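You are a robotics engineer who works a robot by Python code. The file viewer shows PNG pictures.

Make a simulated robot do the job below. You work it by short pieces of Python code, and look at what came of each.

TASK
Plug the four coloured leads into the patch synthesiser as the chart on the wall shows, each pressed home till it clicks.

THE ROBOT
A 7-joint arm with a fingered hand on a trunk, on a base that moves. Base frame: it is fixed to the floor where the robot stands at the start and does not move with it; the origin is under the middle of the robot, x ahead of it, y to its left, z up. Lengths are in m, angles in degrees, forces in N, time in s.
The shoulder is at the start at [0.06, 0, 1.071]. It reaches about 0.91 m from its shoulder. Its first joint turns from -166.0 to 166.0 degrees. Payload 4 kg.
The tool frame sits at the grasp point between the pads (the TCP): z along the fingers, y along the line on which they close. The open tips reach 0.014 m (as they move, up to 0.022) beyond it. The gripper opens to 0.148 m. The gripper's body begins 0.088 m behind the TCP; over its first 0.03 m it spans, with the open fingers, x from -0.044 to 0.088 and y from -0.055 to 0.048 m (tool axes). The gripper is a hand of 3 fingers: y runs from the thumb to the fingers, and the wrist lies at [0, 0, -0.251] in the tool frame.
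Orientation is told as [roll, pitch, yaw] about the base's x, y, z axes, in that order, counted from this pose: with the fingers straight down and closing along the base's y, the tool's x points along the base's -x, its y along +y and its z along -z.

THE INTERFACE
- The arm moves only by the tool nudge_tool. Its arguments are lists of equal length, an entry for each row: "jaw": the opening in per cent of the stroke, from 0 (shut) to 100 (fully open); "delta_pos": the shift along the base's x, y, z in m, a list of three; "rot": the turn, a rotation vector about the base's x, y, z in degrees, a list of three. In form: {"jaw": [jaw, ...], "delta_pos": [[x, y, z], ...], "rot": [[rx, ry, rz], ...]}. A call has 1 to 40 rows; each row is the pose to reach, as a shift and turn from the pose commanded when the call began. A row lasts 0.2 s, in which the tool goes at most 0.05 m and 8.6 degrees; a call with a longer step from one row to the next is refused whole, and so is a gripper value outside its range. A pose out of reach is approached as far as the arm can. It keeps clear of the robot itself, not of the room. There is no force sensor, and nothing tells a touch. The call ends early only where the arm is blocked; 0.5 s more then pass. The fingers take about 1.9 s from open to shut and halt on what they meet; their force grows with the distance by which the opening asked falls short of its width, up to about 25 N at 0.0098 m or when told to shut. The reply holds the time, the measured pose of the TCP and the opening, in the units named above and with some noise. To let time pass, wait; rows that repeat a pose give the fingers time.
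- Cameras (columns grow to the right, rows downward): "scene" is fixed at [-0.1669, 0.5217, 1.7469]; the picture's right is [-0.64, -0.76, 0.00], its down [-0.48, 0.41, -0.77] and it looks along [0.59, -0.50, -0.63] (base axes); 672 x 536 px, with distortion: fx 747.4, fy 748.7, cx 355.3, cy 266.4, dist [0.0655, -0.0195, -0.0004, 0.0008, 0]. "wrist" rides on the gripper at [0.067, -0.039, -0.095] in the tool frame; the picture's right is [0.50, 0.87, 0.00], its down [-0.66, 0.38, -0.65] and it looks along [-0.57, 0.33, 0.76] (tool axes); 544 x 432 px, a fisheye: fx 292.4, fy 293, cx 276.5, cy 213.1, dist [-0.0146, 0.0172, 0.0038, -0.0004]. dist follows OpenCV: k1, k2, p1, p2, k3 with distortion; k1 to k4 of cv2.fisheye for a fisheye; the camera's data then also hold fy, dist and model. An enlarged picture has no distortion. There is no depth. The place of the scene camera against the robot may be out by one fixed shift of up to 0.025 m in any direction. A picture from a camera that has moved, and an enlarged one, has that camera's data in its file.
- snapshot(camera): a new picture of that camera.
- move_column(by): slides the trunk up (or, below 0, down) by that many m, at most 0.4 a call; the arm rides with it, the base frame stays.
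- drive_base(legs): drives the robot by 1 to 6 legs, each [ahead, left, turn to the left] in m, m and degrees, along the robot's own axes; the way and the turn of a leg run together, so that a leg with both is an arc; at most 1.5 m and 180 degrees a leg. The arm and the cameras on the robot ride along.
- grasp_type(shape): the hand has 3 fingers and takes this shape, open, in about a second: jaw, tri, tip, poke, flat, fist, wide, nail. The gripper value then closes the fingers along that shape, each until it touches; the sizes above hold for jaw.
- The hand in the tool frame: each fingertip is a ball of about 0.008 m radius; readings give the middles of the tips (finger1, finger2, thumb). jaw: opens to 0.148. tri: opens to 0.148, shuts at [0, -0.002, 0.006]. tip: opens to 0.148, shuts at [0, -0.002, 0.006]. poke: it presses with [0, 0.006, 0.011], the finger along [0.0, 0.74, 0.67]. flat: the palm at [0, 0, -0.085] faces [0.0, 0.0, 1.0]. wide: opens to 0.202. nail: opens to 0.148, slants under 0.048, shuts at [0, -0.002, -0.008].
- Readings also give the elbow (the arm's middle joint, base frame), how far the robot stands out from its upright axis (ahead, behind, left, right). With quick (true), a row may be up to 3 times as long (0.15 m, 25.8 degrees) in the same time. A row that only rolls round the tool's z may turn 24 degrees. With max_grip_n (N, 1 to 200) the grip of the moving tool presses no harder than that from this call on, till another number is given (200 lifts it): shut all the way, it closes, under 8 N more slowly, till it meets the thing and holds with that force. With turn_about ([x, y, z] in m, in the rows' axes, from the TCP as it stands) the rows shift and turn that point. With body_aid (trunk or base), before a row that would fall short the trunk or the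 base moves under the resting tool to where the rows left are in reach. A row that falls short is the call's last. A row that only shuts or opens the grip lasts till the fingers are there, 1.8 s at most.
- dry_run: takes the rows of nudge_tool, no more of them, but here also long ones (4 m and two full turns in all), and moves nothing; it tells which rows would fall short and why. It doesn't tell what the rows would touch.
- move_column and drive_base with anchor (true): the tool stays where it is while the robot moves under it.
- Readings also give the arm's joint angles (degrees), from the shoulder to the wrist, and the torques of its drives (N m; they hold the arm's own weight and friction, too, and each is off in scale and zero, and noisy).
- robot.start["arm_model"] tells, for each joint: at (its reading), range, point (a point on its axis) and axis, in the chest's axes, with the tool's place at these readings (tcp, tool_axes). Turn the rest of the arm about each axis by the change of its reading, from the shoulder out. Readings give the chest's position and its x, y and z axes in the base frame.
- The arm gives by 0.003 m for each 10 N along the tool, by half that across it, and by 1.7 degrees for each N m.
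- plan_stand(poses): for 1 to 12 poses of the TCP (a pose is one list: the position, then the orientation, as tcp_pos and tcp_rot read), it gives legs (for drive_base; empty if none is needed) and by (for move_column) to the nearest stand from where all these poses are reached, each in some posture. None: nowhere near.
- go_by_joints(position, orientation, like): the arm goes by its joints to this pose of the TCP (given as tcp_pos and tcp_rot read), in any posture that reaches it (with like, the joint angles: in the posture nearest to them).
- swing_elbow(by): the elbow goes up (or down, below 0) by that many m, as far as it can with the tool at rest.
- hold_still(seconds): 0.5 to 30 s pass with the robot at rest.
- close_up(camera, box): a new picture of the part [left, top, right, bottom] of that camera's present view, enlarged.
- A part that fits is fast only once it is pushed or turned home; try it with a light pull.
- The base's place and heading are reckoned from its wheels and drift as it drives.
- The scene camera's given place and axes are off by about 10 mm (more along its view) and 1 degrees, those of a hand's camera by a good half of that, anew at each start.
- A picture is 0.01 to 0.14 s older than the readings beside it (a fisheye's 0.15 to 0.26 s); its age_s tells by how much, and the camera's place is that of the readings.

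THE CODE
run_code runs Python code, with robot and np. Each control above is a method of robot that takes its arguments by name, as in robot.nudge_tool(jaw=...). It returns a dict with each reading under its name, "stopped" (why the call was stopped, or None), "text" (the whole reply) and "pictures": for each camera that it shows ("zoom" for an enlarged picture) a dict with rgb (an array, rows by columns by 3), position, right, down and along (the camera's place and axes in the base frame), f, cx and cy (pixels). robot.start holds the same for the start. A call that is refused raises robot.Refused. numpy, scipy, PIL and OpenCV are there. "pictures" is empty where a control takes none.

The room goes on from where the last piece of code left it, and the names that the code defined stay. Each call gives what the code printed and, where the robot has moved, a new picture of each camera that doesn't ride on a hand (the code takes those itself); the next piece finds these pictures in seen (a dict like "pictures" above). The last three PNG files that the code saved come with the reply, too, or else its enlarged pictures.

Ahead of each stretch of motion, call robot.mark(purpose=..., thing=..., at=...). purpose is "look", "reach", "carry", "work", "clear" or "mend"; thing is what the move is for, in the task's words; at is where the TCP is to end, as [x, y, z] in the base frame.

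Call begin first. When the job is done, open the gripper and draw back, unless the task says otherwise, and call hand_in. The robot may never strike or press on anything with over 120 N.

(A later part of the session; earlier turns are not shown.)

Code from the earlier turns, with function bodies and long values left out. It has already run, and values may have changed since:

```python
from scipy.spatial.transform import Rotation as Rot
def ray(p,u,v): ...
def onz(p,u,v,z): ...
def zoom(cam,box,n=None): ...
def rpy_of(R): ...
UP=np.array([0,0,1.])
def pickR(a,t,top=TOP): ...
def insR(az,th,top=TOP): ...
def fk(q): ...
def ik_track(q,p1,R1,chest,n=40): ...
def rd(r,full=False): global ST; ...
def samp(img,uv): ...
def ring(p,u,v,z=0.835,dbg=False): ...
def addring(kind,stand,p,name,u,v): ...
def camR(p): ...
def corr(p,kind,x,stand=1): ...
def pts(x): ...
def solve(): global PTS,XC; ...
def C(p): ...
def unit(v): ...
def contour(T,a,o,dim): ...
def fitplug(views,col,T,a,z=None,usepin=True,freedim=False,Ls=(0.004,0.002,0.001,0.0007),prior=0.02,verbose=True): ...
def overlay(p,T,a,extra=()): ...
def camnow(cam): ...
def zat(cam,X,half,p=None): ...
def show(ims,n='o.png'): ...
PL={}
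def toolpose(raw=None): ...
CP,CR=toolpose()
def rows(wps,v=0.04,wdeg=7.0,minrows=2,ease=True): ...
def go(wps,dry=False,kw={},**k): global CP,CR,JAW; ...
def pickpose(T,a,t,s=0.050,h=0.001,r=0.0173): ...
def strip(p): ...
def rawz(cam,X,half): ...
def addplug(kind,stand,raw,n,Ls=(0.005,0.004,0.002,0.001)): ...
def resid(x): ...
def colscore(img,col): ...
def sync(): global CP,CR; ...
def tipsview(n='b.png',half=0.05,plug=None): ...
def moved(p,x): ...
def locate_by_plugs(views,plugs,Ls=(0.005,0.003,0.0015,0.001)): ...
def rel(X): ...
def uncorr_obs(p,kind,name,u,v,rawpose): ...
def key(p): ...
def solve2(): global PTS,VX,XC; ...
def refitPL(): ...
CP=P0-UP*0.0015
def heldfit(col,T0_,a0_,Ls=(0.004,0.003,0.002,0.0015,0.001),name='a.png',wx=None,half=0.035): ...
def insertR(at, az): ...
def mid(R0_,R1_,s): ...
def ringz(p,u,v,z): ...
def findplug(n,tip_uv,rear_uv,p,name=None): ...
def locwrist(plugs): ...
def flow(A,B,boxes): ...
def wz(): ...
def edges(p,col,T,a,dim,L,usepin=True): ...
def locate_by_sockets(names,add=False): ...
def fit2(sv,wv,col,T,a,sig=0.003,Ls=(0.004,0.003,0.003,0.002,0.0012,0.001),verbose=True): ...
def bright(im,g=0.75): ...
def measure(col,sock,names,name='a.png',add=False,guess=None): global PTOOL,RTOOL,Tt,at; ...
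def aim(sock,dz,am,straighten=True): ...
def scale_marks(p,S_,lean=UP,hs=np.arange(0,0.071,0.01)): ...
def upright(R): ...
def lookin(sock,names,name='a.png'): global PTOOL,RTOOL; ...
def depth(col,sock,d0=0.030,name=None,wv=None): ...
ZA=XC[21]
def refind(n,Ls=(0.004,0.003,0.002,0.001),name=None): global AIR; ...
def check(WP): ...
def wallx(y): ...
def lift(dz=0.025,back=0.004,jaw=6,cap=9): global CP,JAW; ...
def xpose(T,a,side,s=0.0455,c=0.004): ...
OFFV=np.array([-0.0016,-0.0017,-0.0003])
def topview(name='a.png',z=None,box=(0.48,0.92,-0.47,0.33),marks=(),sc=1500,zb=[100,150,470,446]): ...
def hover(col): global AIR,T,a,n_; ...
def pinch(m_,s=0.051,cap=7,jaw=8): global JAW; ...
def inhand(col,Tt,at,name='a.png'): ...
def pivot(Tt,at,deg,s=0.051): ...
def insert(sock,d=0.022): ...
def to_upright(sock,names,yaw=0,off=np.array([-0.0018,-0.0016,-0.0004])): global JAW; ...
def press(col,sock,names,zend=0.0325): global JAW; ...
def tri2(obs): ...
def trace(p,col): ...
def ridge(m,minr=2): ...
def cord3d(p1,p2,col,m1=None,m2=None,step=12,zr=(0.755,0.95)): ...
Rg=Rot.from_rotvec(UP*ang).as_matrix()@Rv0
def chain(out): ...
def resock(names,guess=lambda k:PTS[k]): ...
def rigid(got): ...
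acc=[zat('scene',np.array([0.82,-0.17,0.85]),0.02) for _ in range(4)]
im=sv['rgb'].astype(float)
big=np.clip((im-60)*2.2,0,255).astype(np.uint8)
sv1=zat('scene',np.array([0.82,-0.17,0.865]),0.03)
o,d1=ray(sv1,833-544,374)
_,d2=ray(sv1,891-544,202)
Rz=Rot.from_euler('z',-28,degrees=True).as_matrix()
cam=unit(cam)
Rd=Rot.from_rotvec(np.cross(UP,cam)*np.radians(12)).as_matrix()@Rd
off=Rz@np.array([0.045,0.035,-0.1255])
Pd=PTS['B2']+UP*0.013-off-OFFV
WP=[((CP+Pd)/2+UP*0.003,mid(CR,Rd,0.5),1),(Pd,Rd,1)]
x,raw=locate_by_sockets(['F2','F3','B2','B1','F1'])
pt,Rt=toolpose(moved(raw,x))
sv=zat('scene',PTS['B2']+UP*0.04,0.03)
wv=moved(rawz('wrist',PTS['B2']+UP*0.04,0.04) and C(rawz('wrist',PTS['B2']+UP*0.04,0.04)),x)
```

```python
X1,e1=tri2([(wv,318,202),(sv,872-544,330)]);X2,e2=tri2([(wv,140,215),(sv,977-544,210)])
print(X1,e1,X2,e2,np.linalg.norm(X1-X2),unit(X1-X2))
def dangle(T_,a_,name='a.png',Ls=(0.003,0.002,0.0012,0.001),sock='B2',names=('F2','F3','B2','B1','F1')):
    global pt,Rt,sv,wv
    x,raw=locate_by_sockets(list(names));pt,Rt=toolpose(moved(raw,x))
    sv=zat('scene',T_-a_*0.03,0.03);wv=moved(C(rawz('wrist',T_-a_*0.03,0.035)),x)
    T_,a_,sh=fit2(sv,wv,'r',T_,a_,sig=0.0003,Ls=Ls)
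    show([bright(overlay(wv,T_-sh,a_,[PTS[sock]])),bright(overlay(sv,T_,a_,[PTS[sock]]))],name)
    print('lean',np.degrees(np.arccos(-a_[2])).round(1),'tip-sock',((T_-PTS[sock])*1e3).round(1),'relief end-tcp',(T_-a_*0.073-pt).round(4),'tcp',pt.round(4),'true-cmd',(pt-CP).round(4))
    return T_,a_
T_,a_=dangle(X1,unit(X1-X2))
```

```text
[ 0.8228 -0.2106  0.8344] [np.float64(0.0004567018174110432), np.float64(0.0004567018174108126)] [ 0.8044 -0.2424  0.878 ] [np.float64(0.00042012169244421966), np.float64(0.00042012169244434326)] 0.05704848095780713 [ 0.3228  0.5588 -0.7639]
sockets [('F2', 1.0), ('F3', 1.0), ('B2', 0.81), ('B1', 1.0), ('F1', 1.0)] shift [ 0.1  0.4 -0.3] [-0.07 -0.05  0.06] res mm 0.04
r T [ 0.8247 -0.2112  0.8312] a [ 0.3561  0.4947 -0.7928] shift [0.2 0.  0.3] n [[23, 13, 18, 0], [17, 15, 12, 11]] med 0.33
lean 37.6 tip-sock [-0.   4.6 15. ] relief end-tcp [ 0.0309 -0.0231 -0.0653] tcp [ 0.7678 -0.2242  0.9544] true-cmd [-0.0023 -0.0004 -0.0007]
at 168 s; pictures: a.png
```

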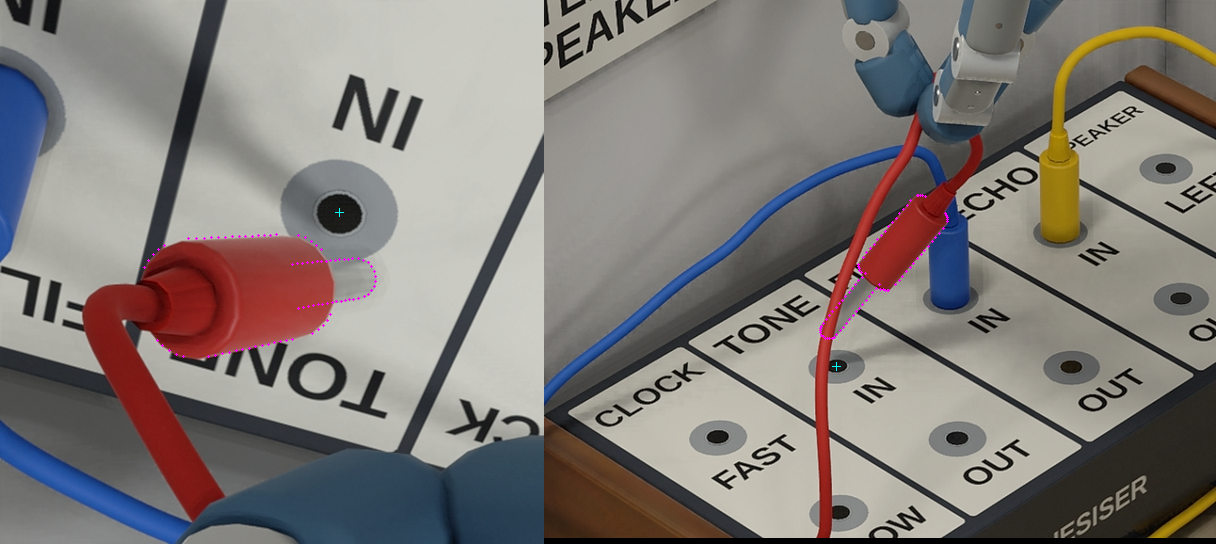

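```python
cb=T_-a_*0.003-PTS['B2'];d=np.array([-cb[0],-cb[1],0])
robot.mark(purpose='work',thing='red lead plug into TONE IN',at=[float(k) for k in CP+d-UP*0.022])
go([(CP+d-UP*0.008,CR,1,0.004),(CP+d-UP*(cb[2]+0.005),CR,1,0.004)])
T_,a_=dangle(PTS['B2']+a_*0.002,a_)
```

```text
t 169.3 stop None tcp [0.7694, -0.2273, 0.9326] [6.4, -10.5, -3.7] w 0.0001 q [36.9, 30.9, 15.9, 85.3, 1.8, 57.2, -111.5] tips [[0.0036, 0.0023, 0.0073], [-0.0077, 0.0082, 0.0084], [-0.0002, -0.0052, 0.0057]]
rows 7 err mm [-0.6 -0.   0.3] deg [ 0.34 -0.03  0.79] tq [0.0, -14.41, 0.79, -6.6, 0.14, -0.16, 0.04] chest [0.2062, -0.0308, 1.0111]
sockets [('F2', 1.0), ('F3', 1.0), ('B2', 0.76), ('B1', 1.0), ('F1', 1.0)] shift [-1.6 -0.3  0.6] [-0.08 -0.01  0.02] res mm 0.05
r T [ 0.8251 -0.2126  0.814 ] a [ 0.3317  0.5965 -0.7309] shift [-0.1 -0.1 -0.1] n [[21, 10, 18, 1], [19, 8, 14, 11]] med 0.47
lean 43.0 tip-sock [ 0.4  3.2 -2.3] relief end-tcp [ 0.0318 -0.0288 -0.0662] tcp [ 0.7691 -0.2274  0.9335] true-cmd [-0.0021 -0.0004  0.0009]
at 169 s; pictures: scene, a.png
```

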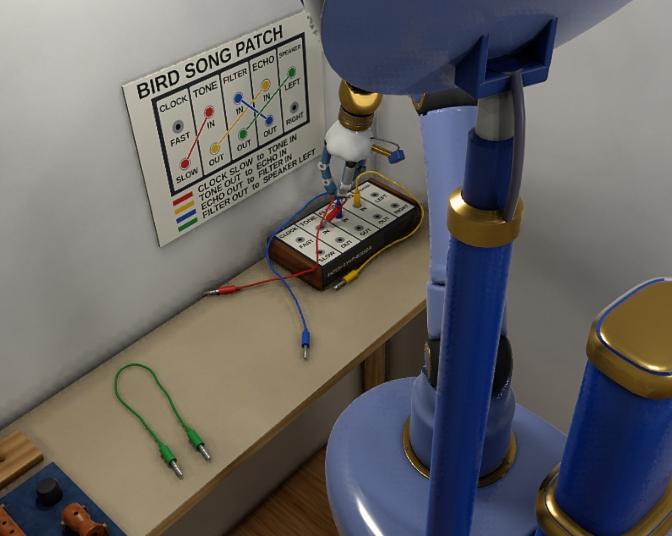

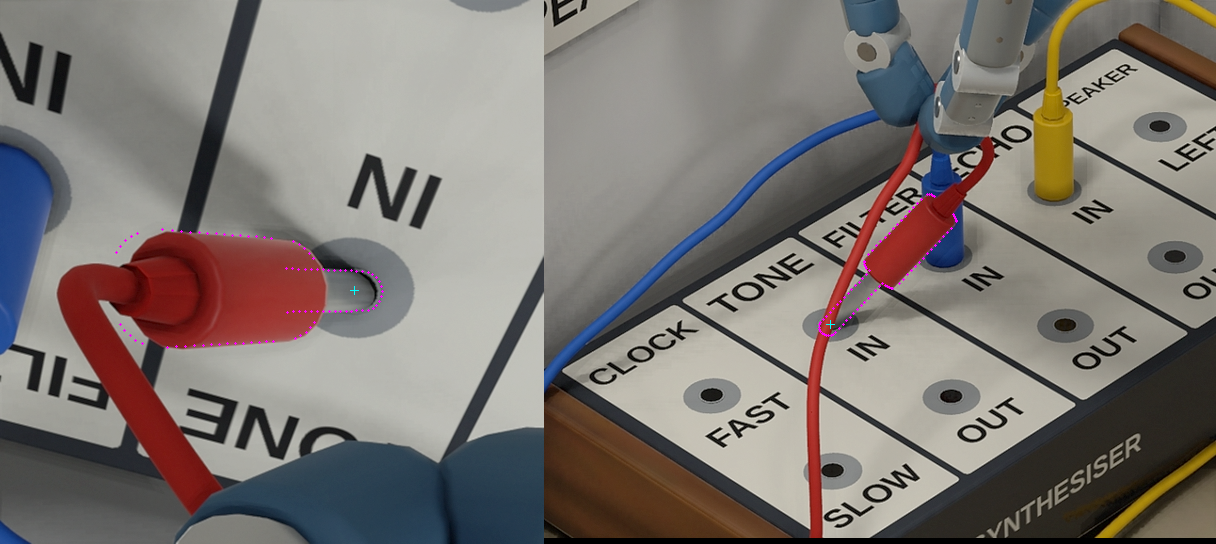

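```python
go([(CP+np.array([0.020,0.040,0.006]),CR,1,0.007)])
g_=unit(a_*[0.35,0.35,0]+np.array([0,0,-0.96]))
x,raw=locate_by_sockets(['F2','F3','B1','F1']);sv=zat('scene',PTS['B2']+UP*0.035,0.03);wv=moved(C(rawz('wrist',PTS['B2']+UP*0.035,0.04)),x)
show([scale_marks(wv,PTS['B2']),scale_marks(sv,PTS['B2'])],'a.png')
```

```text
t 171.2 stop None tcp [0.7898, -0.187, 0.9386] [6.4, -10.4, -3.7] w 0.0001 q [31.9, 31.0, 16.2, 84.2, 0.7, 57.4, -105.8] tips [[0.0036, 0.0023, 0.0073], [-0.0077, 0.0082, 0.0084], [-0.0002, -0.0052, 0.0057]]
rows 8 err mm [-1.1 -0.2  0.1] deg [ 0.27 -0.05  0.79] tq [0.41, -14.72, 1.16, -6.28, 0.19, -0.21, 0.03] chest [0.2062, -0.0307, 1.0111]
sockets [('F2', 1.0), ('B1', 1.0), ('F1', 1.0)] shift [-1.2 -1.  -0.5] [-0.09  0.07 -0.02] res mm 0.03
at 171 s; pictures: scene, a.png
```

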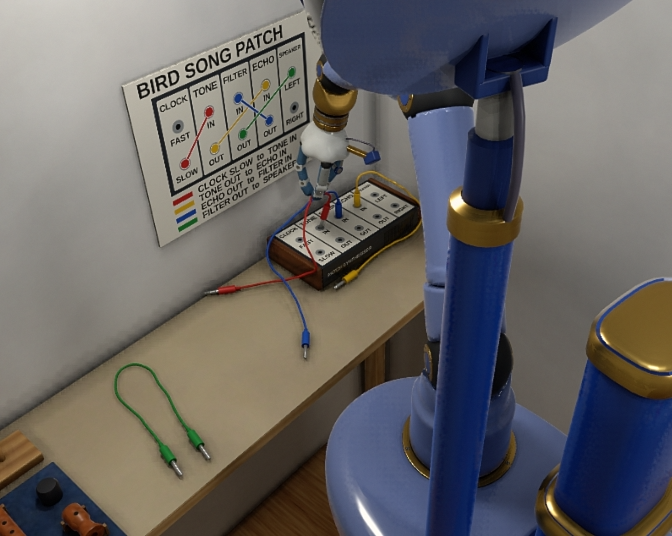

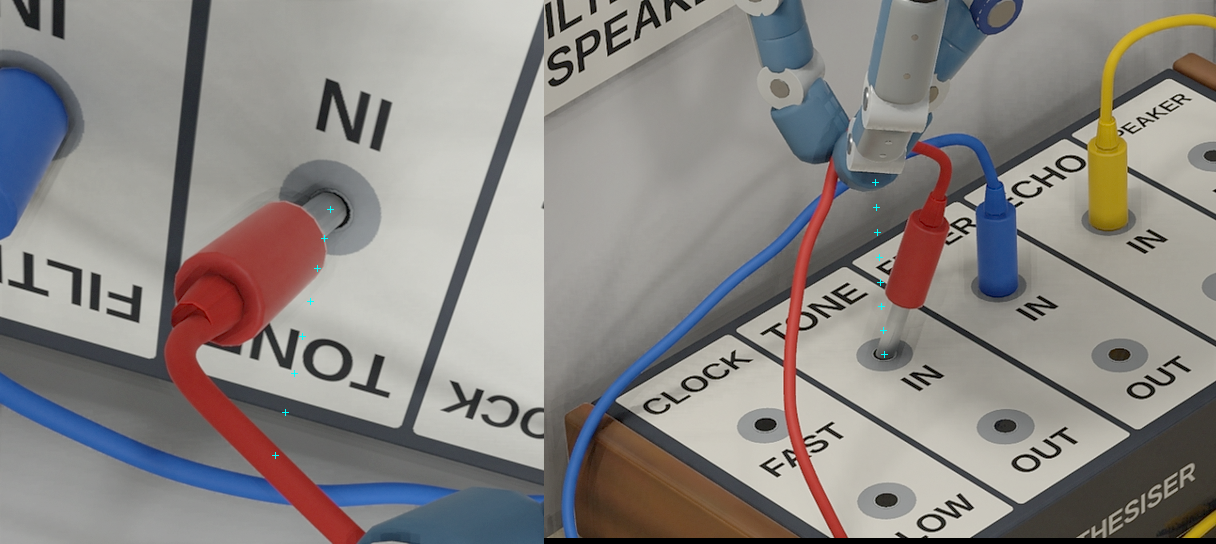

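```python
X2,e2=tri2([(wv,212,305),(sv,930-544,220)]);print(X2,e2)
g_=unit(PTS['B2']-X2);T_,a_=dangle(X2+g_*0.061,g_,names=('F2','B1','F1','F3'))
```

```text
[ 0.8152 -0.2304  0.8696] [np.float64(0.0001789607486225257), np.float64(0.00017896074862260955)]
sockets [('F2', 1.0), ('B1', 1.0), ('F1', 1.0)] shift [-1.2 -1.  -0.5] [-0.09  0.07 -0.02] res mm 0.03
r T [ 0.825  -0.2139  0.8122] a [ 0.1815  0.2534 -0.9502] shift [ 0.  -0.1  0.1] n [[28, 20, 19, 9], [17, 15, 15, 11]] med 0.5
lean 18.2 tip-sock [ 0.3  1.8 -4.1] relief end-tcp [ 0.0229 -0.0441 -0.0566] tcp [ 0.7889 -0.1883  0.9381] true-cmd [-0.0024 -0.0014 -0.0005]
at 171 s; pictures: a.png
```

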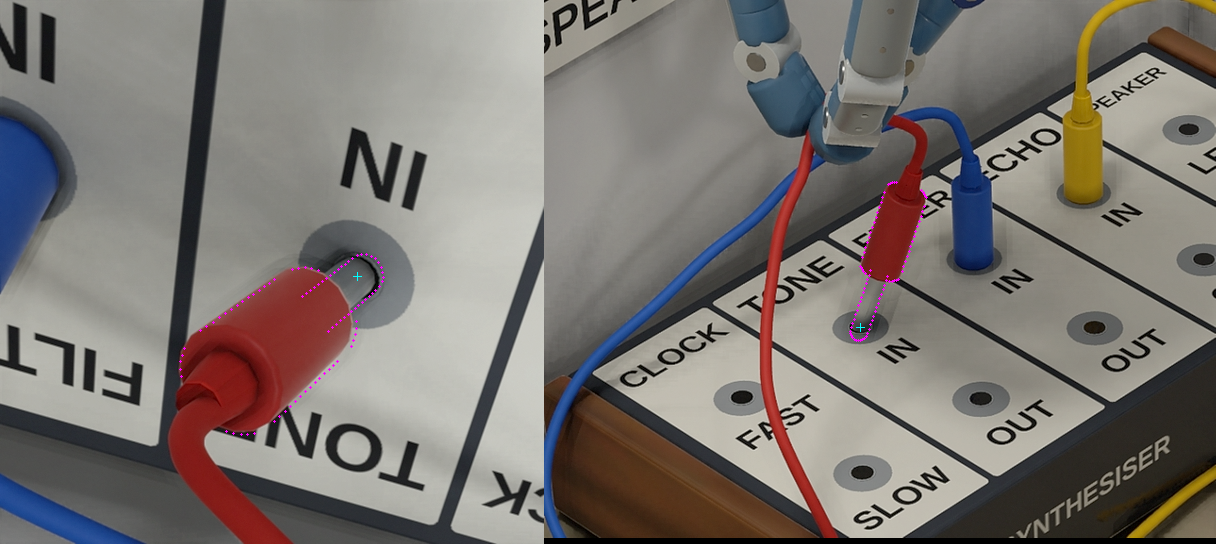

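```python
go([(CP+np.array([0.023,0.029,-0.009]),CR,1,0.006)])
T_,a_=dangle(PTS['B2']-UP*0.008,unit([0.03,0.03,-1]),names=('F2','B1','F1','F3'),Ls=(0.004,0.003,0.002,0.0012,0.001))
```

```text
t 173.1 stop None tcp [0.8116, -0.1593, 0.929] [6.4, -10.4, -3.7] w 0.0001 q [27.6, 33.7, 16.0, 81.3, -0.6, 57.0, -101.5] tips [[0.0036, 0.0023, 0.0073], [-0.0077, 0.0082, 0.0084], [-0.0002, -0.0052, 0.0057]]
rows 8 err mm [-1.   0.3 -1.3] deg [ 0.31 -0.    0.94] tq [0.3, -15.26, 0.95, -6.15, 0.2, -0.26, 0.02] chest [0.2063, -0.0307, 1.0111]
sockets [('B1', 1.0)] shift [-0.  -1.  -0.2] [-0.09  0.01 -0.04] res mm 0.01
r T [ 0.8262 -0.216   0.808 ] a [ 0.0277 -0.0443 -0.9986] shift [0.1 0.  0.1] n [[28, 20, 21, 11], [25, 20, 14, 11]] med 0.61
lean 3.0 tip-sock [ 1.5 -0.2 -8.2] relief end-tcp [ 0.011  -0.0539 -0.0472] tcp [ 0.8133 -0.1588  0.928 ] true-cmd [-0.001  -0.0009 -0.0016]
at 173 s; pictures: scene, a.png
```

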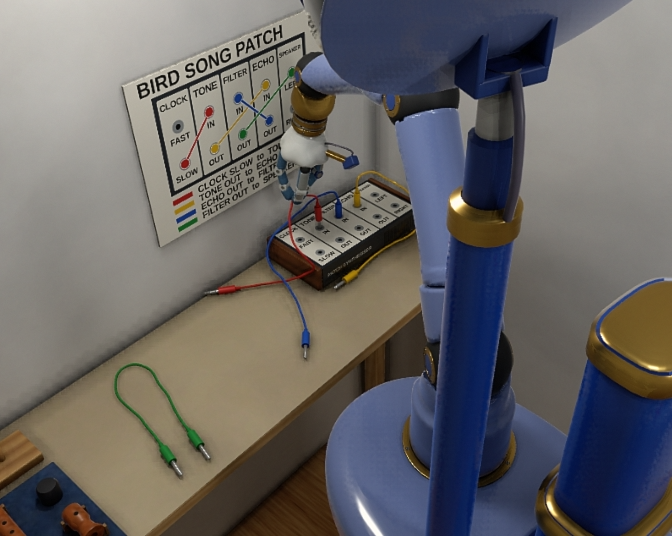

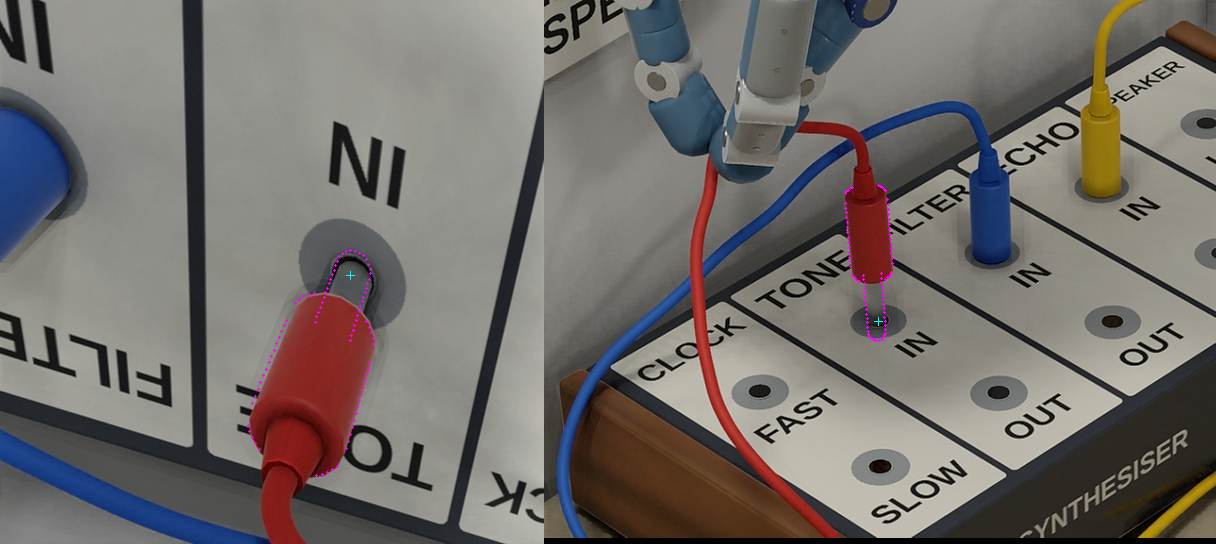

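```python
go([(CP+np.array([0.001,-0.005,-0.011]),CR,1,0.004)])
T_,a_=dangle(PTS['B2']-UP*0.0105,unit([0.01,-0.01,-1]),names=('F2','B1','F1','F3'))
```

```text
t 174.2 stop None tcp [0.8135, -0.1634, 0.919] [6.4, -10.5, -3.7] w 0.0001 q [28.0, 34.7, 15.9, 81.6, -0.7, 55.8, -102.1] tips [[0.0036, 0.0023, 0.0073], [-0.0077, 0.0082, 0.0084], [-0.0002, -0.0052, 0.0057]]
rows 4 err mm [-2.5 -0.   0.6] deg [ 0.37 -0.1   0.78] tq [0.41, -15.0, 0.8, -6.23, 0.03, -0.24, 0.01] chest [0.2062, -0.0307, 1.0111]
sockets [('B1', 1.0), ('F1', 0.9)] shift [ 0.4 -0.1  0.7] [ 0.01 -0.08  0.03] res mm 0.01
r T [ 0.8268 -0.217   0.8071] a [ 0.0209  0.0161 -0.9997] shift [0.2 0.  0.2] n [[28, 20, 21, 11], [28, 20, 9, 10]] med 0.59
lean 1.5 tip-sock [ 2.  -1.2 -9.2] relief end-tcp [ 0.012  -0.0552 -0.04  ] tcp [ 0.8132 -0.163   0.92  ] true-cmd [-0.002  -0.      0.0014]
at 174 s; pictures: scene, a.png
```

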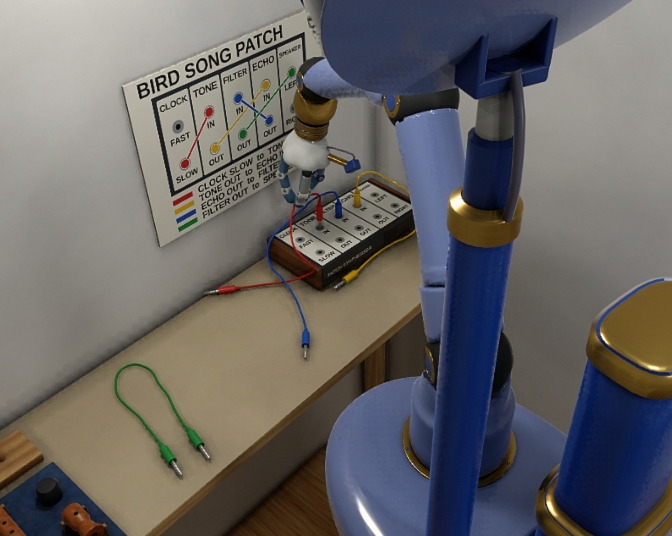

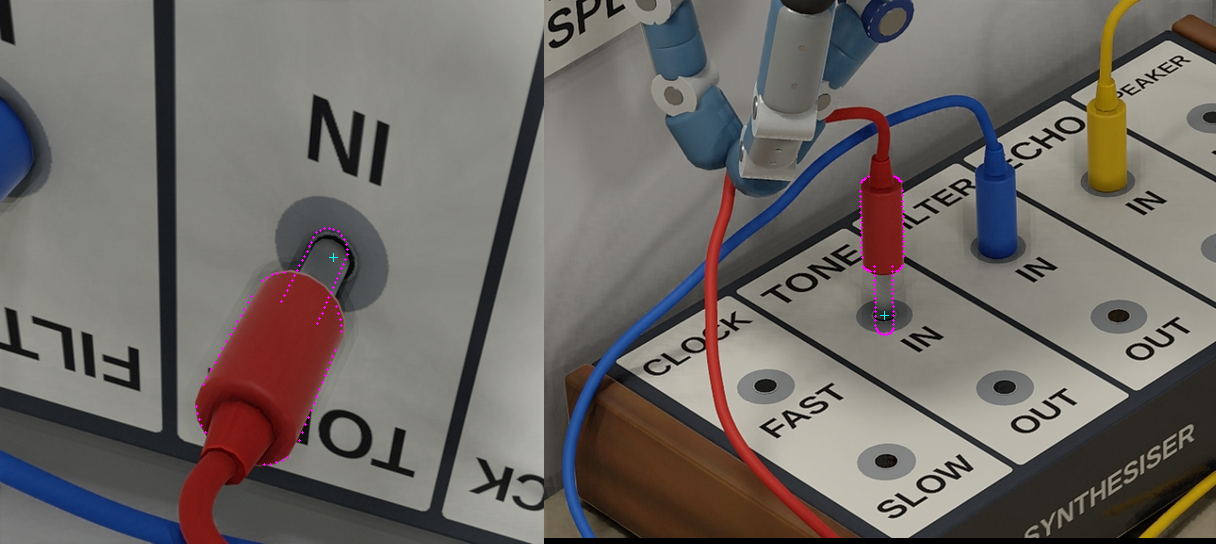

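```python
d_,im=depth('r','B2',d0=0.009)
Rv=Rot.from_euler('z',9,degrees=True).as_matrix()@Rg
robot.mark(purpose='reach',thing='red plug standing in TONE IN',at=[float(k) for k in PTS['B2']+UP*0.0665])
if d_>0.0065:
    go([(CP-UP*0.004,CR,20)],v=0.003,minrows=2)
    go([(CP+np.array([0.001,-0.004,0.020]),CR,20,0.008)])
    sv=zat('scene',PTS['B2']+UP*0.05,0.05);wv=C(zoom('wrist',[130,30,400,300]))
    show([bright(wv['rgb']),bright(sv['rgb'])],'a.png')
```

```text
B2 depth mm 7.77 lo 0 None hi 14 0.0
t 175.1 stop None tcp [0.8133, -0.1634, 0.915] [6.4, -10.5, -3.7] w 0.0362 q [27.9, 34.9, 15.9, 81.9, -0.7, 55.2, -102.1] tips [[0.0208, 0.0119, 0.0047], [-0.02, 0.0111, 0.0054], [-0.0001, -0.0252, 0.0052]]
rows 2 err mm [-1.4 -0.2 -0.3] deg [ 0.24 -0.14  0.73] tq [0.12, -15.24, 0.91, -6.17, 0.12, -0.13, 0.01] chest [0.2061, -0.0307, 1.0111]
t 176.3 stop None tcp [0.8137, -0.1678, 0.9348] [6.4, -10.5, -3.7] w 0.0297 q [28.3, 34.3, 16.0, 79.4, -0.6, 58.4, -102.3] tips [[0.0208, 0.0116, 0.0053], [-0.0192, 0.0107, 0.0054], [-0.0002, -0.0235, 0.0052]]
rows 3 err mm [-0.9 -0.  -0.7] deg [ 0.33 -0.07  0.72] tq [0.23, -14.67, 1.06, -6.59, 0.15, -0.08, 0.0] chest [0.2061, -0.0307, 1.0111]
at 176 s; pictures: scene, a.png
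```

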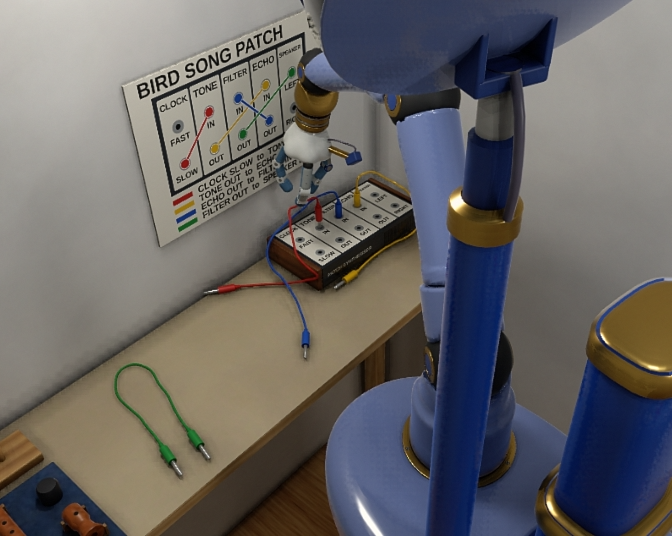

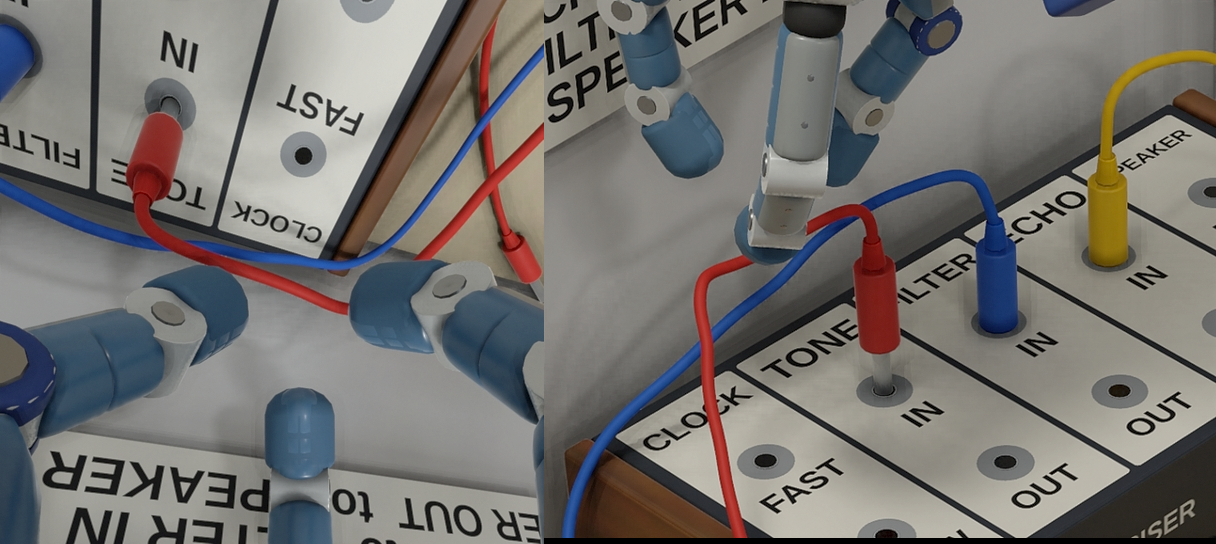

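```python
Pv=PTS['B2']+UP*0.0665-np.array([-0.0018,-0.0016,-0.0004])
go([(Pv+np.array([-0.001,0.004,0.045]),Rv,20,0.018),(Pv,Rv,20,0.014)])
lookin('B2',['B1','F1','F2','F3']);d_,im=depth('r','B2',d0=0.011)
```

```text
t 178.8 stop None tcp [0.827, -0.2157, 0.8845] [0.2, 0.0, 33.6] w 0.0296 q [27.6, 48.9, 18.4, 62.1, -14.3, 71.2, -134.3] tips [[0.0208, 0.0116, 0.0053], [-0.0192, 0.0107, 0.0054], [-0.0002, -0.0235, 0.0052]]
rows 10 err mm [-1.7 -0.7  0.6] deg [0.28 0.16 0.53] tq [0.1, -17.91, 1.13, -5.82, -0.05, -0.02, 0.07] chest [0.2062, -0.0307, 1.0111]
sockets [('B1', 0.72), ('F1', 0.56), ('F2', 1.0)] shift [-0.3 -0.8 -0.4] [-0.07  0.03 -0.02] res mm 0.01
tool-socket [-0.0002  0.0001  0.0669] true-cmd [-0.002  -0.0015 -0.    ]
B2 depth mm 8.77 lo 0 None hi 12 0.44
at 179 s; pictures: scene, a.png
```

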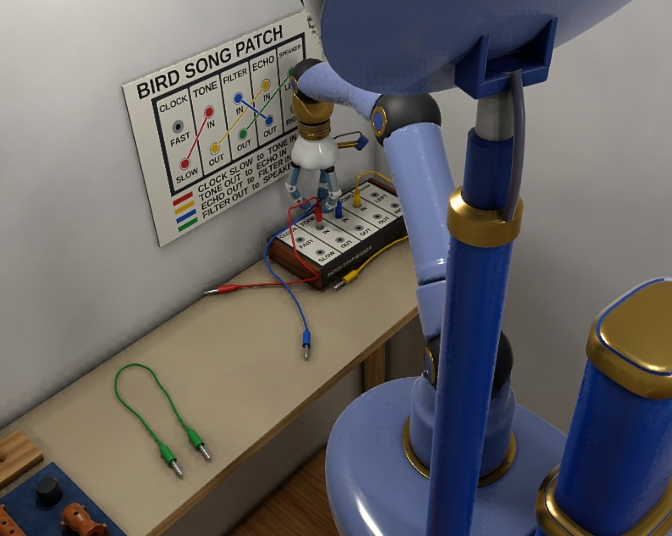

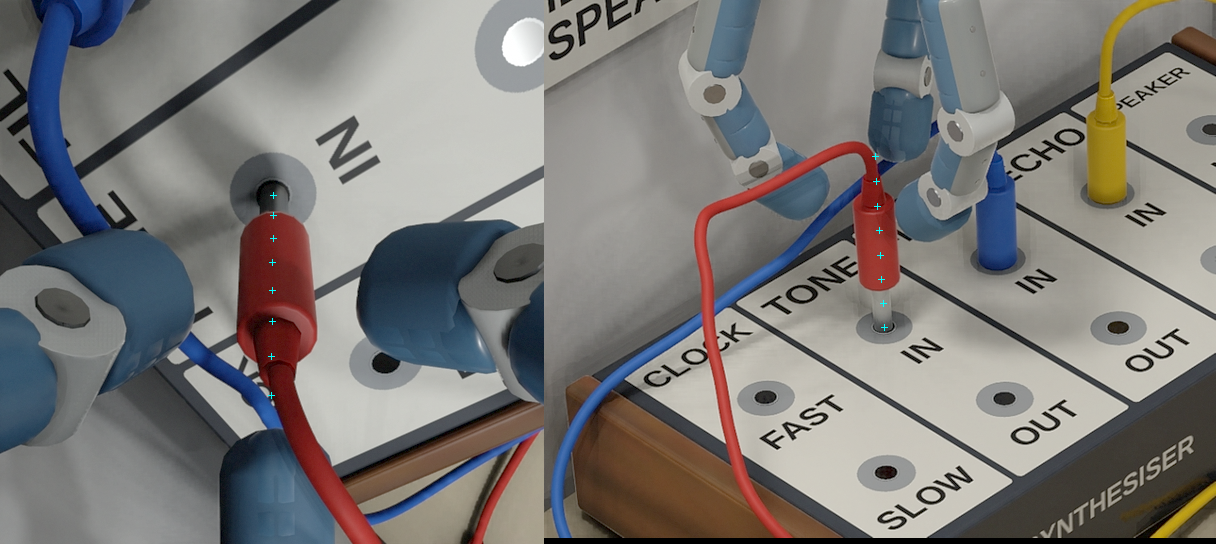

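```python
robot.mark(purpose='work',thing='press red plug home in TONE IN',at=[float(k) for k in PTS['B2']+UP*0.034])
press('r','B2',['B1','F1','F2','F3'],zend=0.0335)
```

```text
t 181.2 stop None tcp [0.8261, -0.2137, 0.8833] [0.2, 0.0, 33.6] w 0.0081 q [27.6, 49.0, 18.3, 62.1, -14.3, 71.1, -134.2] tips [[0.0084, 0.0036, 0.0044], [-0.0082, 0.0039, 0.0034], [-0.0002, -0.0087, 0.0049]]
rows 3 err mm [-1.  -1.2 -0.8] deg [0.18 0.12 0.45] tq [0.1, -17.85, 1.31, -6.23, 0.0, 0.02, 0.05] chest [0.2062, -0.0307, 1.0111]
t 183.1 stop None tcp [0.8246, -0.2152, 0.8571] [0.1, -0.1, 33.7] w 0.0074 q [27.7, 50.5, 18.0, 64.2, -14.8, 67.5, -133.8] tips [[0.0066, 0.0035, 0.0042], [-0.0093, 0.0051, 0.0043], [0.0003, -0.0099, 0.0046]]
rows 8 err mm [-1.4 -0.7  7.7] deg [ 0.12 -0.07  0.38] tq [-0.15, -9.52, 0.55, -0.97, 0.18, -0.32, 0.05] chest [0.2047, -0.03, 1.0116]
dtq [-0.25  8.33 -0.76  5.26  0.18 -0.34  0.  ]
sockets [('B1', 0.58), ('F1', 0.82), ('F2', 1.0)] shift [-0.7 -0.6 -0. ] [-0.03  0.01  0.12] res mm 0.01
tool-socket [-0.0003  0.0002  0.0411] true-cmd [-0.0023 -0.0013  0.0076]
B2 depth mm 29.43 lo 10 0.0 hi 0 None
at 183 s; pictures: scene, a.png, b.png
```

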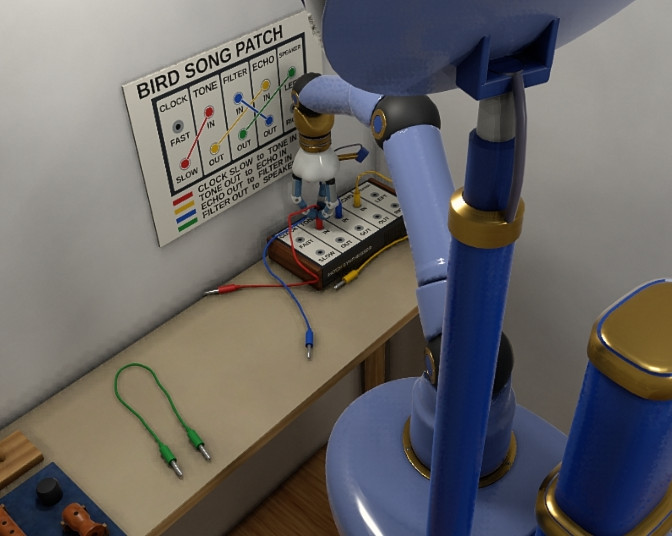

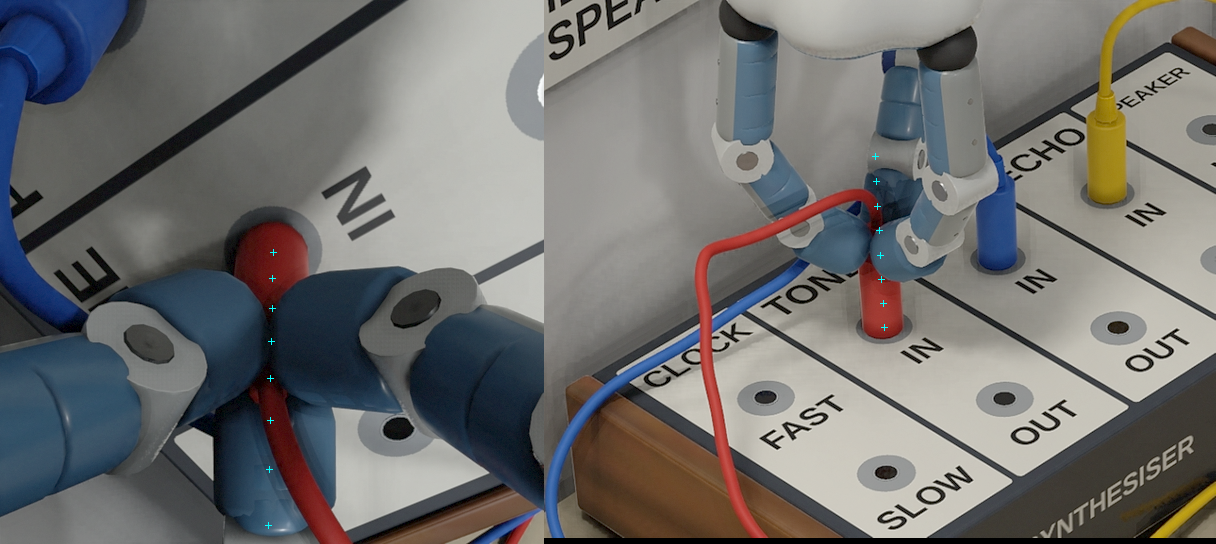

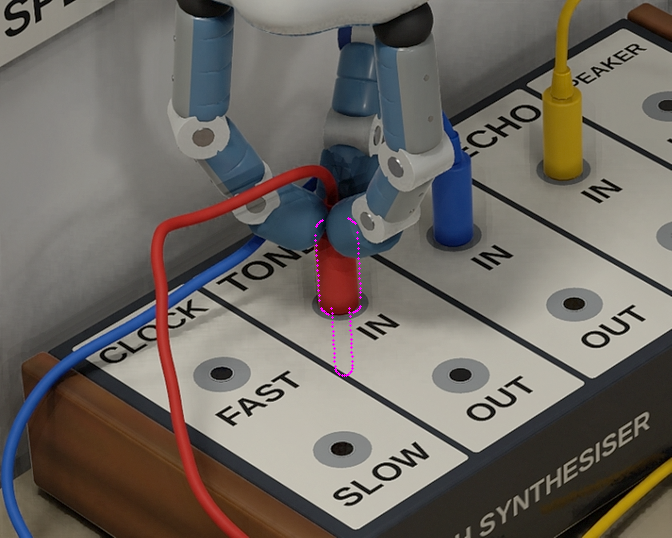

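```python
robot.mark(purpose='clear',thing='red plug in TONE IN',at=[float(k) for k in CP+UP*0.085])
go([(CP+UP*0.011,CR,12,0.005),(CP+UP*0.085+[-0.008,0,0],CR,18)],v=0.028)
for c_,s_ in [('r','B2'),('b','B3'),('y','B4')]: depth(c_,s_)
topview('a.png',box=(0.52,0.92,-0.50,0.20),sc=1800)
raw=robot.snapshot(camera='wrist')['pictures']['wrist']
show([bright(raw['rgb']),bright(zoom('scene',[190,150,450,370])['rgb'])],'b.png')
```

```text
t 184.8 stop None tcp [0.816, -0.2138, 0.9355] [0.2, -0.1, 33.7] w 0.0262 q [28.3, 44.8, 19.2, 60.3, -13.5, 76.9, -135.0] tips [[0.0186, 0.0107, 0.0051], [-0.0193, 0.0102, 0.0058], [-0.0004, -0.0212, 0.0063]]
rows 6 err mm [-2.8 -1.8  1.2] deg [0.15 0.14 0.43] tq [-0.08, -16.63, 1.22, -6.42, -0.02, 0.11, 0.0] chest [0.2051, -0.0304, 1.0111]
B2 depth mm 29.42 lo 10 0.0 hi 9 0.22
B3 depth mm 29.58 lo 10 -0.0 hi 10 -0.37
B4 depth mm 29.52 lo 10 0.0 hi 10 -0.62
at 185 s; pictures: scene, a.png, b.png
```

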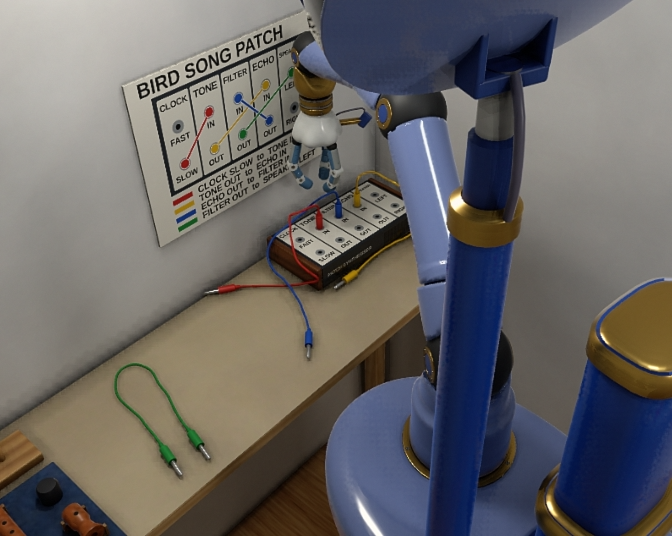

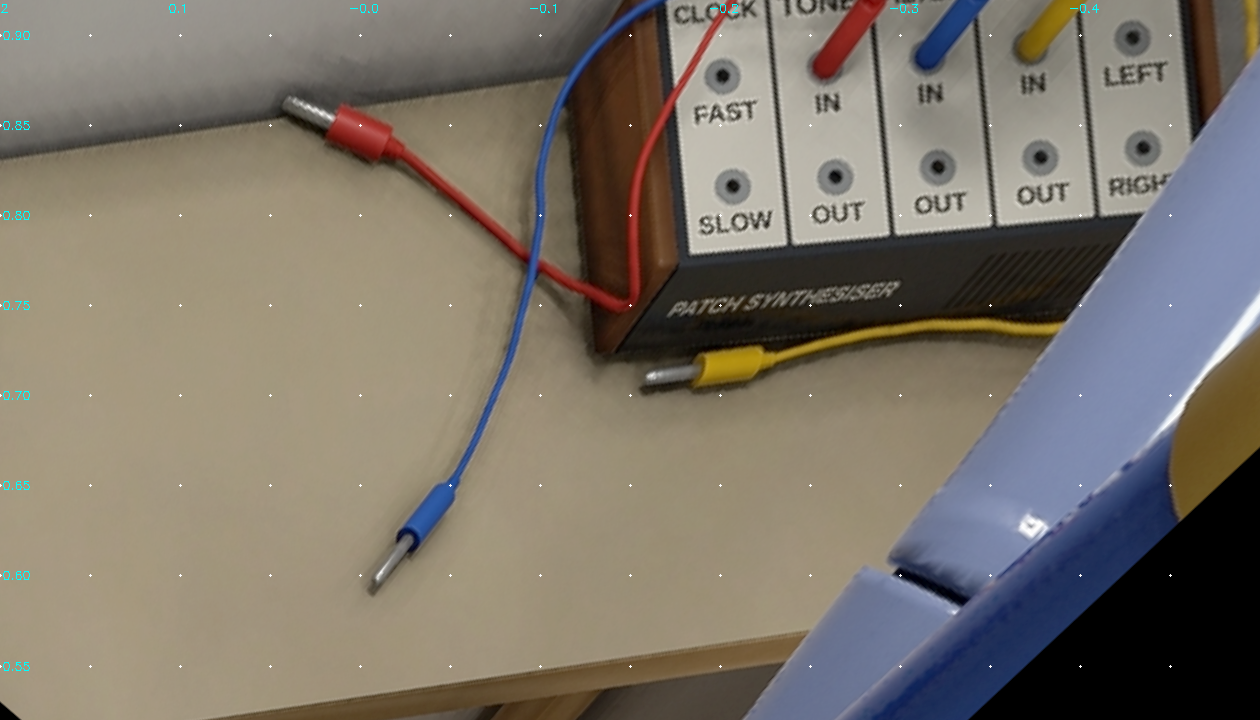

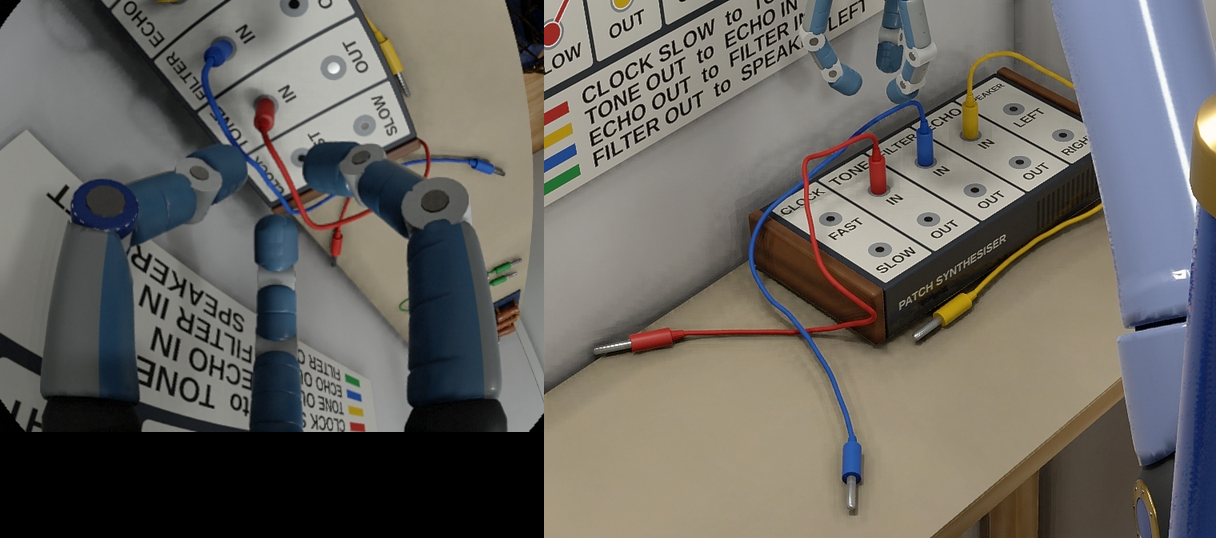

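```python
AIR=False
PL['y2']=(np.array([0.7085,-0.157,ZA]),unit([-0.13,0.99,0]))
PL['r1']=(np.array([0.858,0.044,ZA]),unit([0.40,0.92,0]))
PL['b2']=(np.array([0.586,-0.003,ZA]),unit([-0.82,0.57,0]))
ims=[refind(n) for n in ['y2','r1','b2']]
show([bright(i) for i in ims[:2]],'a.png')
x,raw=locate_by_sockets(['F1','F2','F3','B1'])
wv=moved(C(zoom('wrist',[330,0,460,150])),x);sv=zat('scene',np.array([0.725,-0.2,0.78]),0.05)
show([bright(wv['rgb']),bright(sv['rgb'])],'b.png')
ex=unit(PTS['B1']-PTS['F1']);ey=unit(PTS['F1']-PTS['F5']);print(ex,ey)
```

```text
y T [ 0.705  -0.1545  0.768 ] a [-0.1418  0.9899  0.    ] n [[28, 17, 25, 11]] medres 1.22 
r T [0.8584 0.0455 0.768 ] a [0.3957 0.9184 0.    ] n [[28, 16, 28, 11]] medres 1.07 
b T [ 0.5888 -0.0023  0.768 ] a [-0.7808  0.6248  0.    ] n [[26, 5, 28, 11]] medres 1.21 
sockets [('F1', 1.0), ('F2', 1.0), ('B1', 0.65)] shift [ 0.2  0.5 -1.2] [-0.03 -0.08  0.08] res mm 0.05
[0.9957 0.0927 0.    ] [-0.0927  0.9957  0.    ]
at 185 s; pictures: a.png, b.png
```

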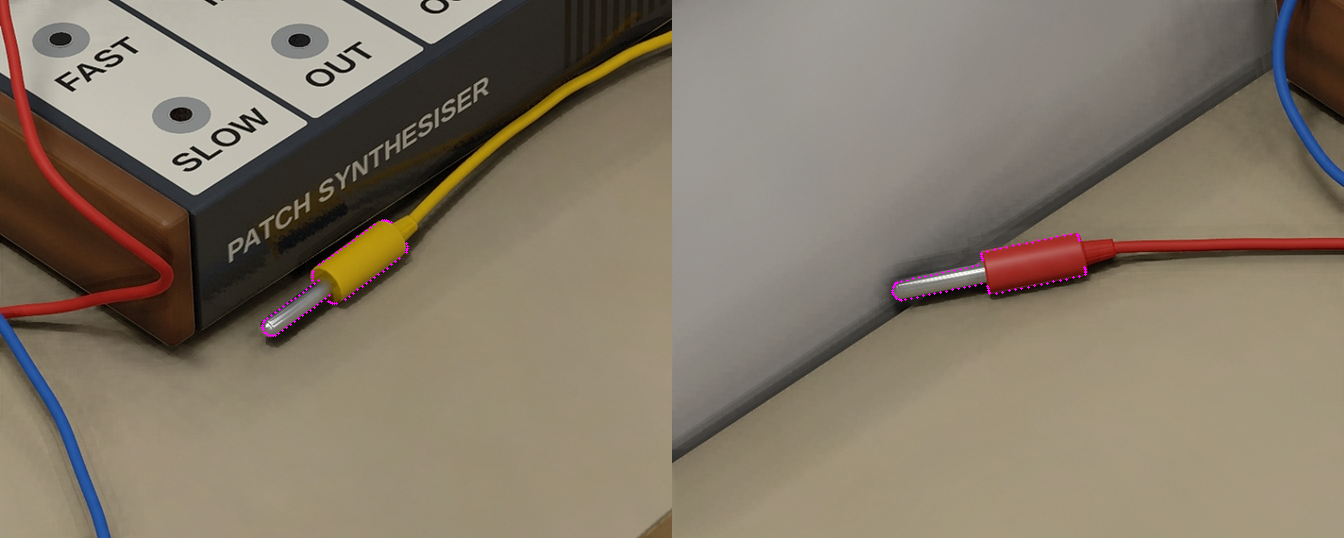

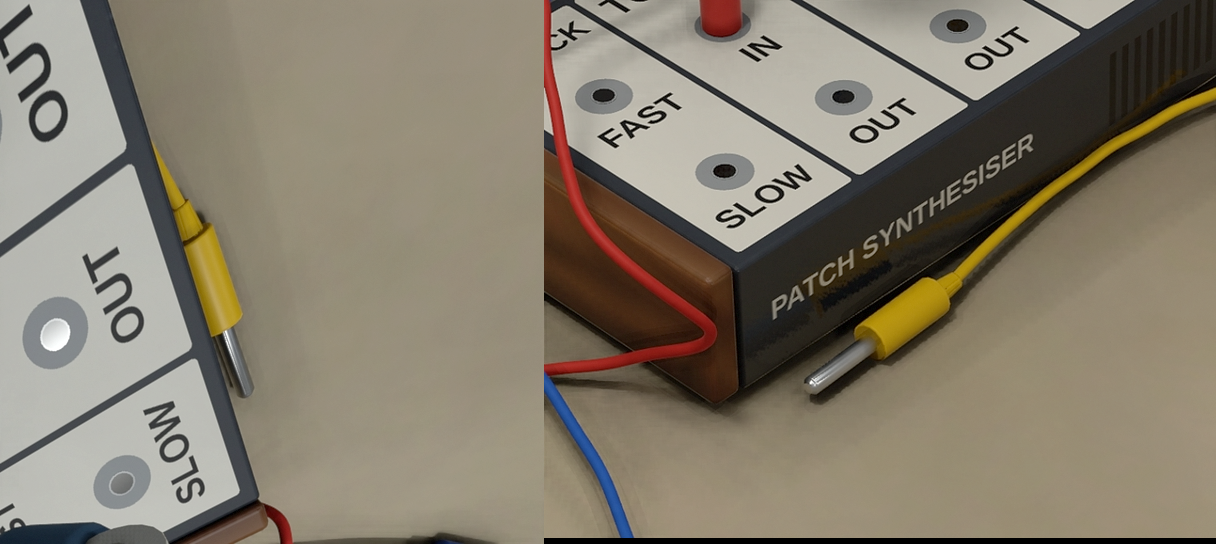

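```python
X,e_=tri2([(wv,257,498),(sv,736-544,270)]);print('top corner',X,e_,(X-PTS['F1'])@ex,(X-PTS['F1'])@ey)
X,e_=tri2([(wv,268,512),(sv,714-544,280)]);print('cheek corner',X,e_,(X-PTS['F1'])@ex,(X-PTS['F1'])@ey)
for z in (0.761,0.764):
    for uv in [(743,390),(850,322),(720,403)]:
        X=onz(sv,uv[0]-544,uv[1],z);print(z,uv,X.round(4),((X-PTS['F1'])@ex).round(4),((X-PTS['F1'])@ey).round(4))
T,a=PL['y2'];T_,a_,sh=fit2(sv,wv,'y',T,a,sig=0.0003)
for s in (0,0.03,0.061,0.073):
    X=T_-a_*s;print(s,X.round(4),((X-PTS['F1'])@ex).round(4),((X-PTS['F1'])@ey).round(4))
for uv in [(975,255),(1020,210),(1075,172),(1110,146),(1160,122),(1205,100)]:
    print(uv,[( ((onz(sv,uv[0]-544,uv[1],z)-PTS['F1'])@ex).round(4),((onz(sv,uv[0]-544,uv[1],z)-PTS['F1'])@ey).round(3)) for z in (0.7635,0.770,0.777)])
wv3=moved(C(zoom('wrist',[230,110,500,280])),x);sv3=zat('scene',np.array([0.78,-0.08,0.80]),0.085)
print('red');print(chain(cord3d(wv3,sv3,'r',step=20,zr=(0.755,0.92))))
print('blue');print(chain(cord3d(wv3,sv3,'b',step=25,zr=(0.755,0.92))))
show([bright(wv3['rgb']),bright(sv3['rgb'])],'b.png')
```

```text
top corner [ 0.7213 -0.1399  0.8153] [np.float64(0.00017431080671097005), np.float64(0.0001743108067109631)] -0.03783253244482522 0.031111626510902306
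cheek corner [ 0.7199 -0.1319  0.8161] [np.float64(0.0013651890826797107), np.float64(0.0013651890826795814)] -0.03853280098165067 0.03922283159432209
0.761 (743, 390) [ 0.7247 -0.1427  0.761 ] -0.0348 0.028
0.761 (850, 322) [ 0.728  -0.1903  0.761 ] -0.0358 -0.0197
0.761 (720, 403) [ 0.7246 -0.1332  0.761 ] -0.034 0.0375
0.764 (743, 390) [ 0.7219 -0.1407  0.764 ] -0.0373 0.0303
0.764 (850, 322) [ 0.7253 -0.1881  0.764 ] -0.0384 -0.0173
0.764 (720, 403) [ 0.7218 -0.1312  0.764 ] -0.0365 0.0397
y T [ 0.7052 -0.1544  0.7677] a [-0.1389  0.9902 -0.0114] shift [-0.3 -0.3 -0.1] n [[28, 19, 25, 11], [14, 9, 26, 11]] med 0.36
0 [ 0.7052 -0.1544  0.7677] -0.0553 0.0182
0.03 [ 0.7094 -0.1841  0.768 ] -0.0539 -0.0118
0.061 [ 0.7137 -0.2148  0.7684] -0.0524 -0.0428
0.073 [ 0.7153 -0.2267  0.7685] -0.0519 -0.0547
(975, 255) [(np.float64(-0.0438), np.float64(-0.071)), (np.float64(-0.0493), np.float64(-0.065)), (np.float64(-0.0552), np.float64(-0.059))]
(1020, 210) [(np.float64(-0.0383), np.float64(-0.098)), (np.float64(-0.0438), np.float64(-0.093)), (np.float64(-0.0497), np.float64(-0.086))]
(1075, 172) [(np.float64(-0.0377), np.float64(-0.126)), (np.float64(-0.0432), np.float64(-0.12)), (np.float64(-0.0492), np.float64(-0.114))]
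(1110, 146) [(np.float64(-0.0367), np.float64(-0.145)), (np.float64(-0.0422), np.float64(-0.139)), (np.float64(-0.0481), np.float64(-0.132))]
(1160, 122) [(np.float64(-0.0401), np.float64(-0.167)), (np.float64(-0.0456), np.float64(-0.161)), (np.float64(-0.0516), np.float64(-0.154))]
(1205, 100) [(np.float64(-0.0431), np.float64(-0.187)), (np.float64(-0.0486), np.float64(-0.18)), (np.float64(-0.0545), np.float64(-0.173))]
red
[[ 0.8506 -0.1647  0.7707]
 [ 0.8457 -0.1604  0.7894]
 [ 0.8424  0.008   0.7686]
 [ 0.8415 -0.1563  0.8066]
 [ 0.8385 -0.0249  0.7595]
 [ 0.8381 -0.1527  0.8218]
 [ 0.8323 -0.0135  0.769 ]
 [ 0.8233 -0.2168  0.8159]
 [ 0.8205 -0.033   0.7681]
 [ 0.7127 -0.1224  0.8048]
 [ 0.6747  0.0549  0.9141]]
blue
[[ 0.8741 -0.1169  0.7638]
 [ 0.8637 -0.1117  0.7867]
 [ 0.8341 -0.1034  0.7596]
 [ 0.8151 -0.105   0.755 ]
 [ 0.8008 -0.0967  0.7685]
 [ 0.783  -0.0783  0.797 ]
 [ 0.7738 -0.0698  0.8108]
 [ 0.7725 -0.0894  0.7772]
 [ 0.7555 -0.0764  0.7993]
 [ 0.75   -0.0426  0.8691]
 [ 0.7493 -0.0415  0.8841]
 [ 0.7415 -0.0473  0.848 ]
 [ 0.7221 -0.0806  0.7707]
 [ 0.7067 -0.0758  0.7696]
 [ 0.6915 -0.0696  0.7683]
 [ 0.6757 -0.0627  0.768 ]]
at 185 s; pictures: b.png
```

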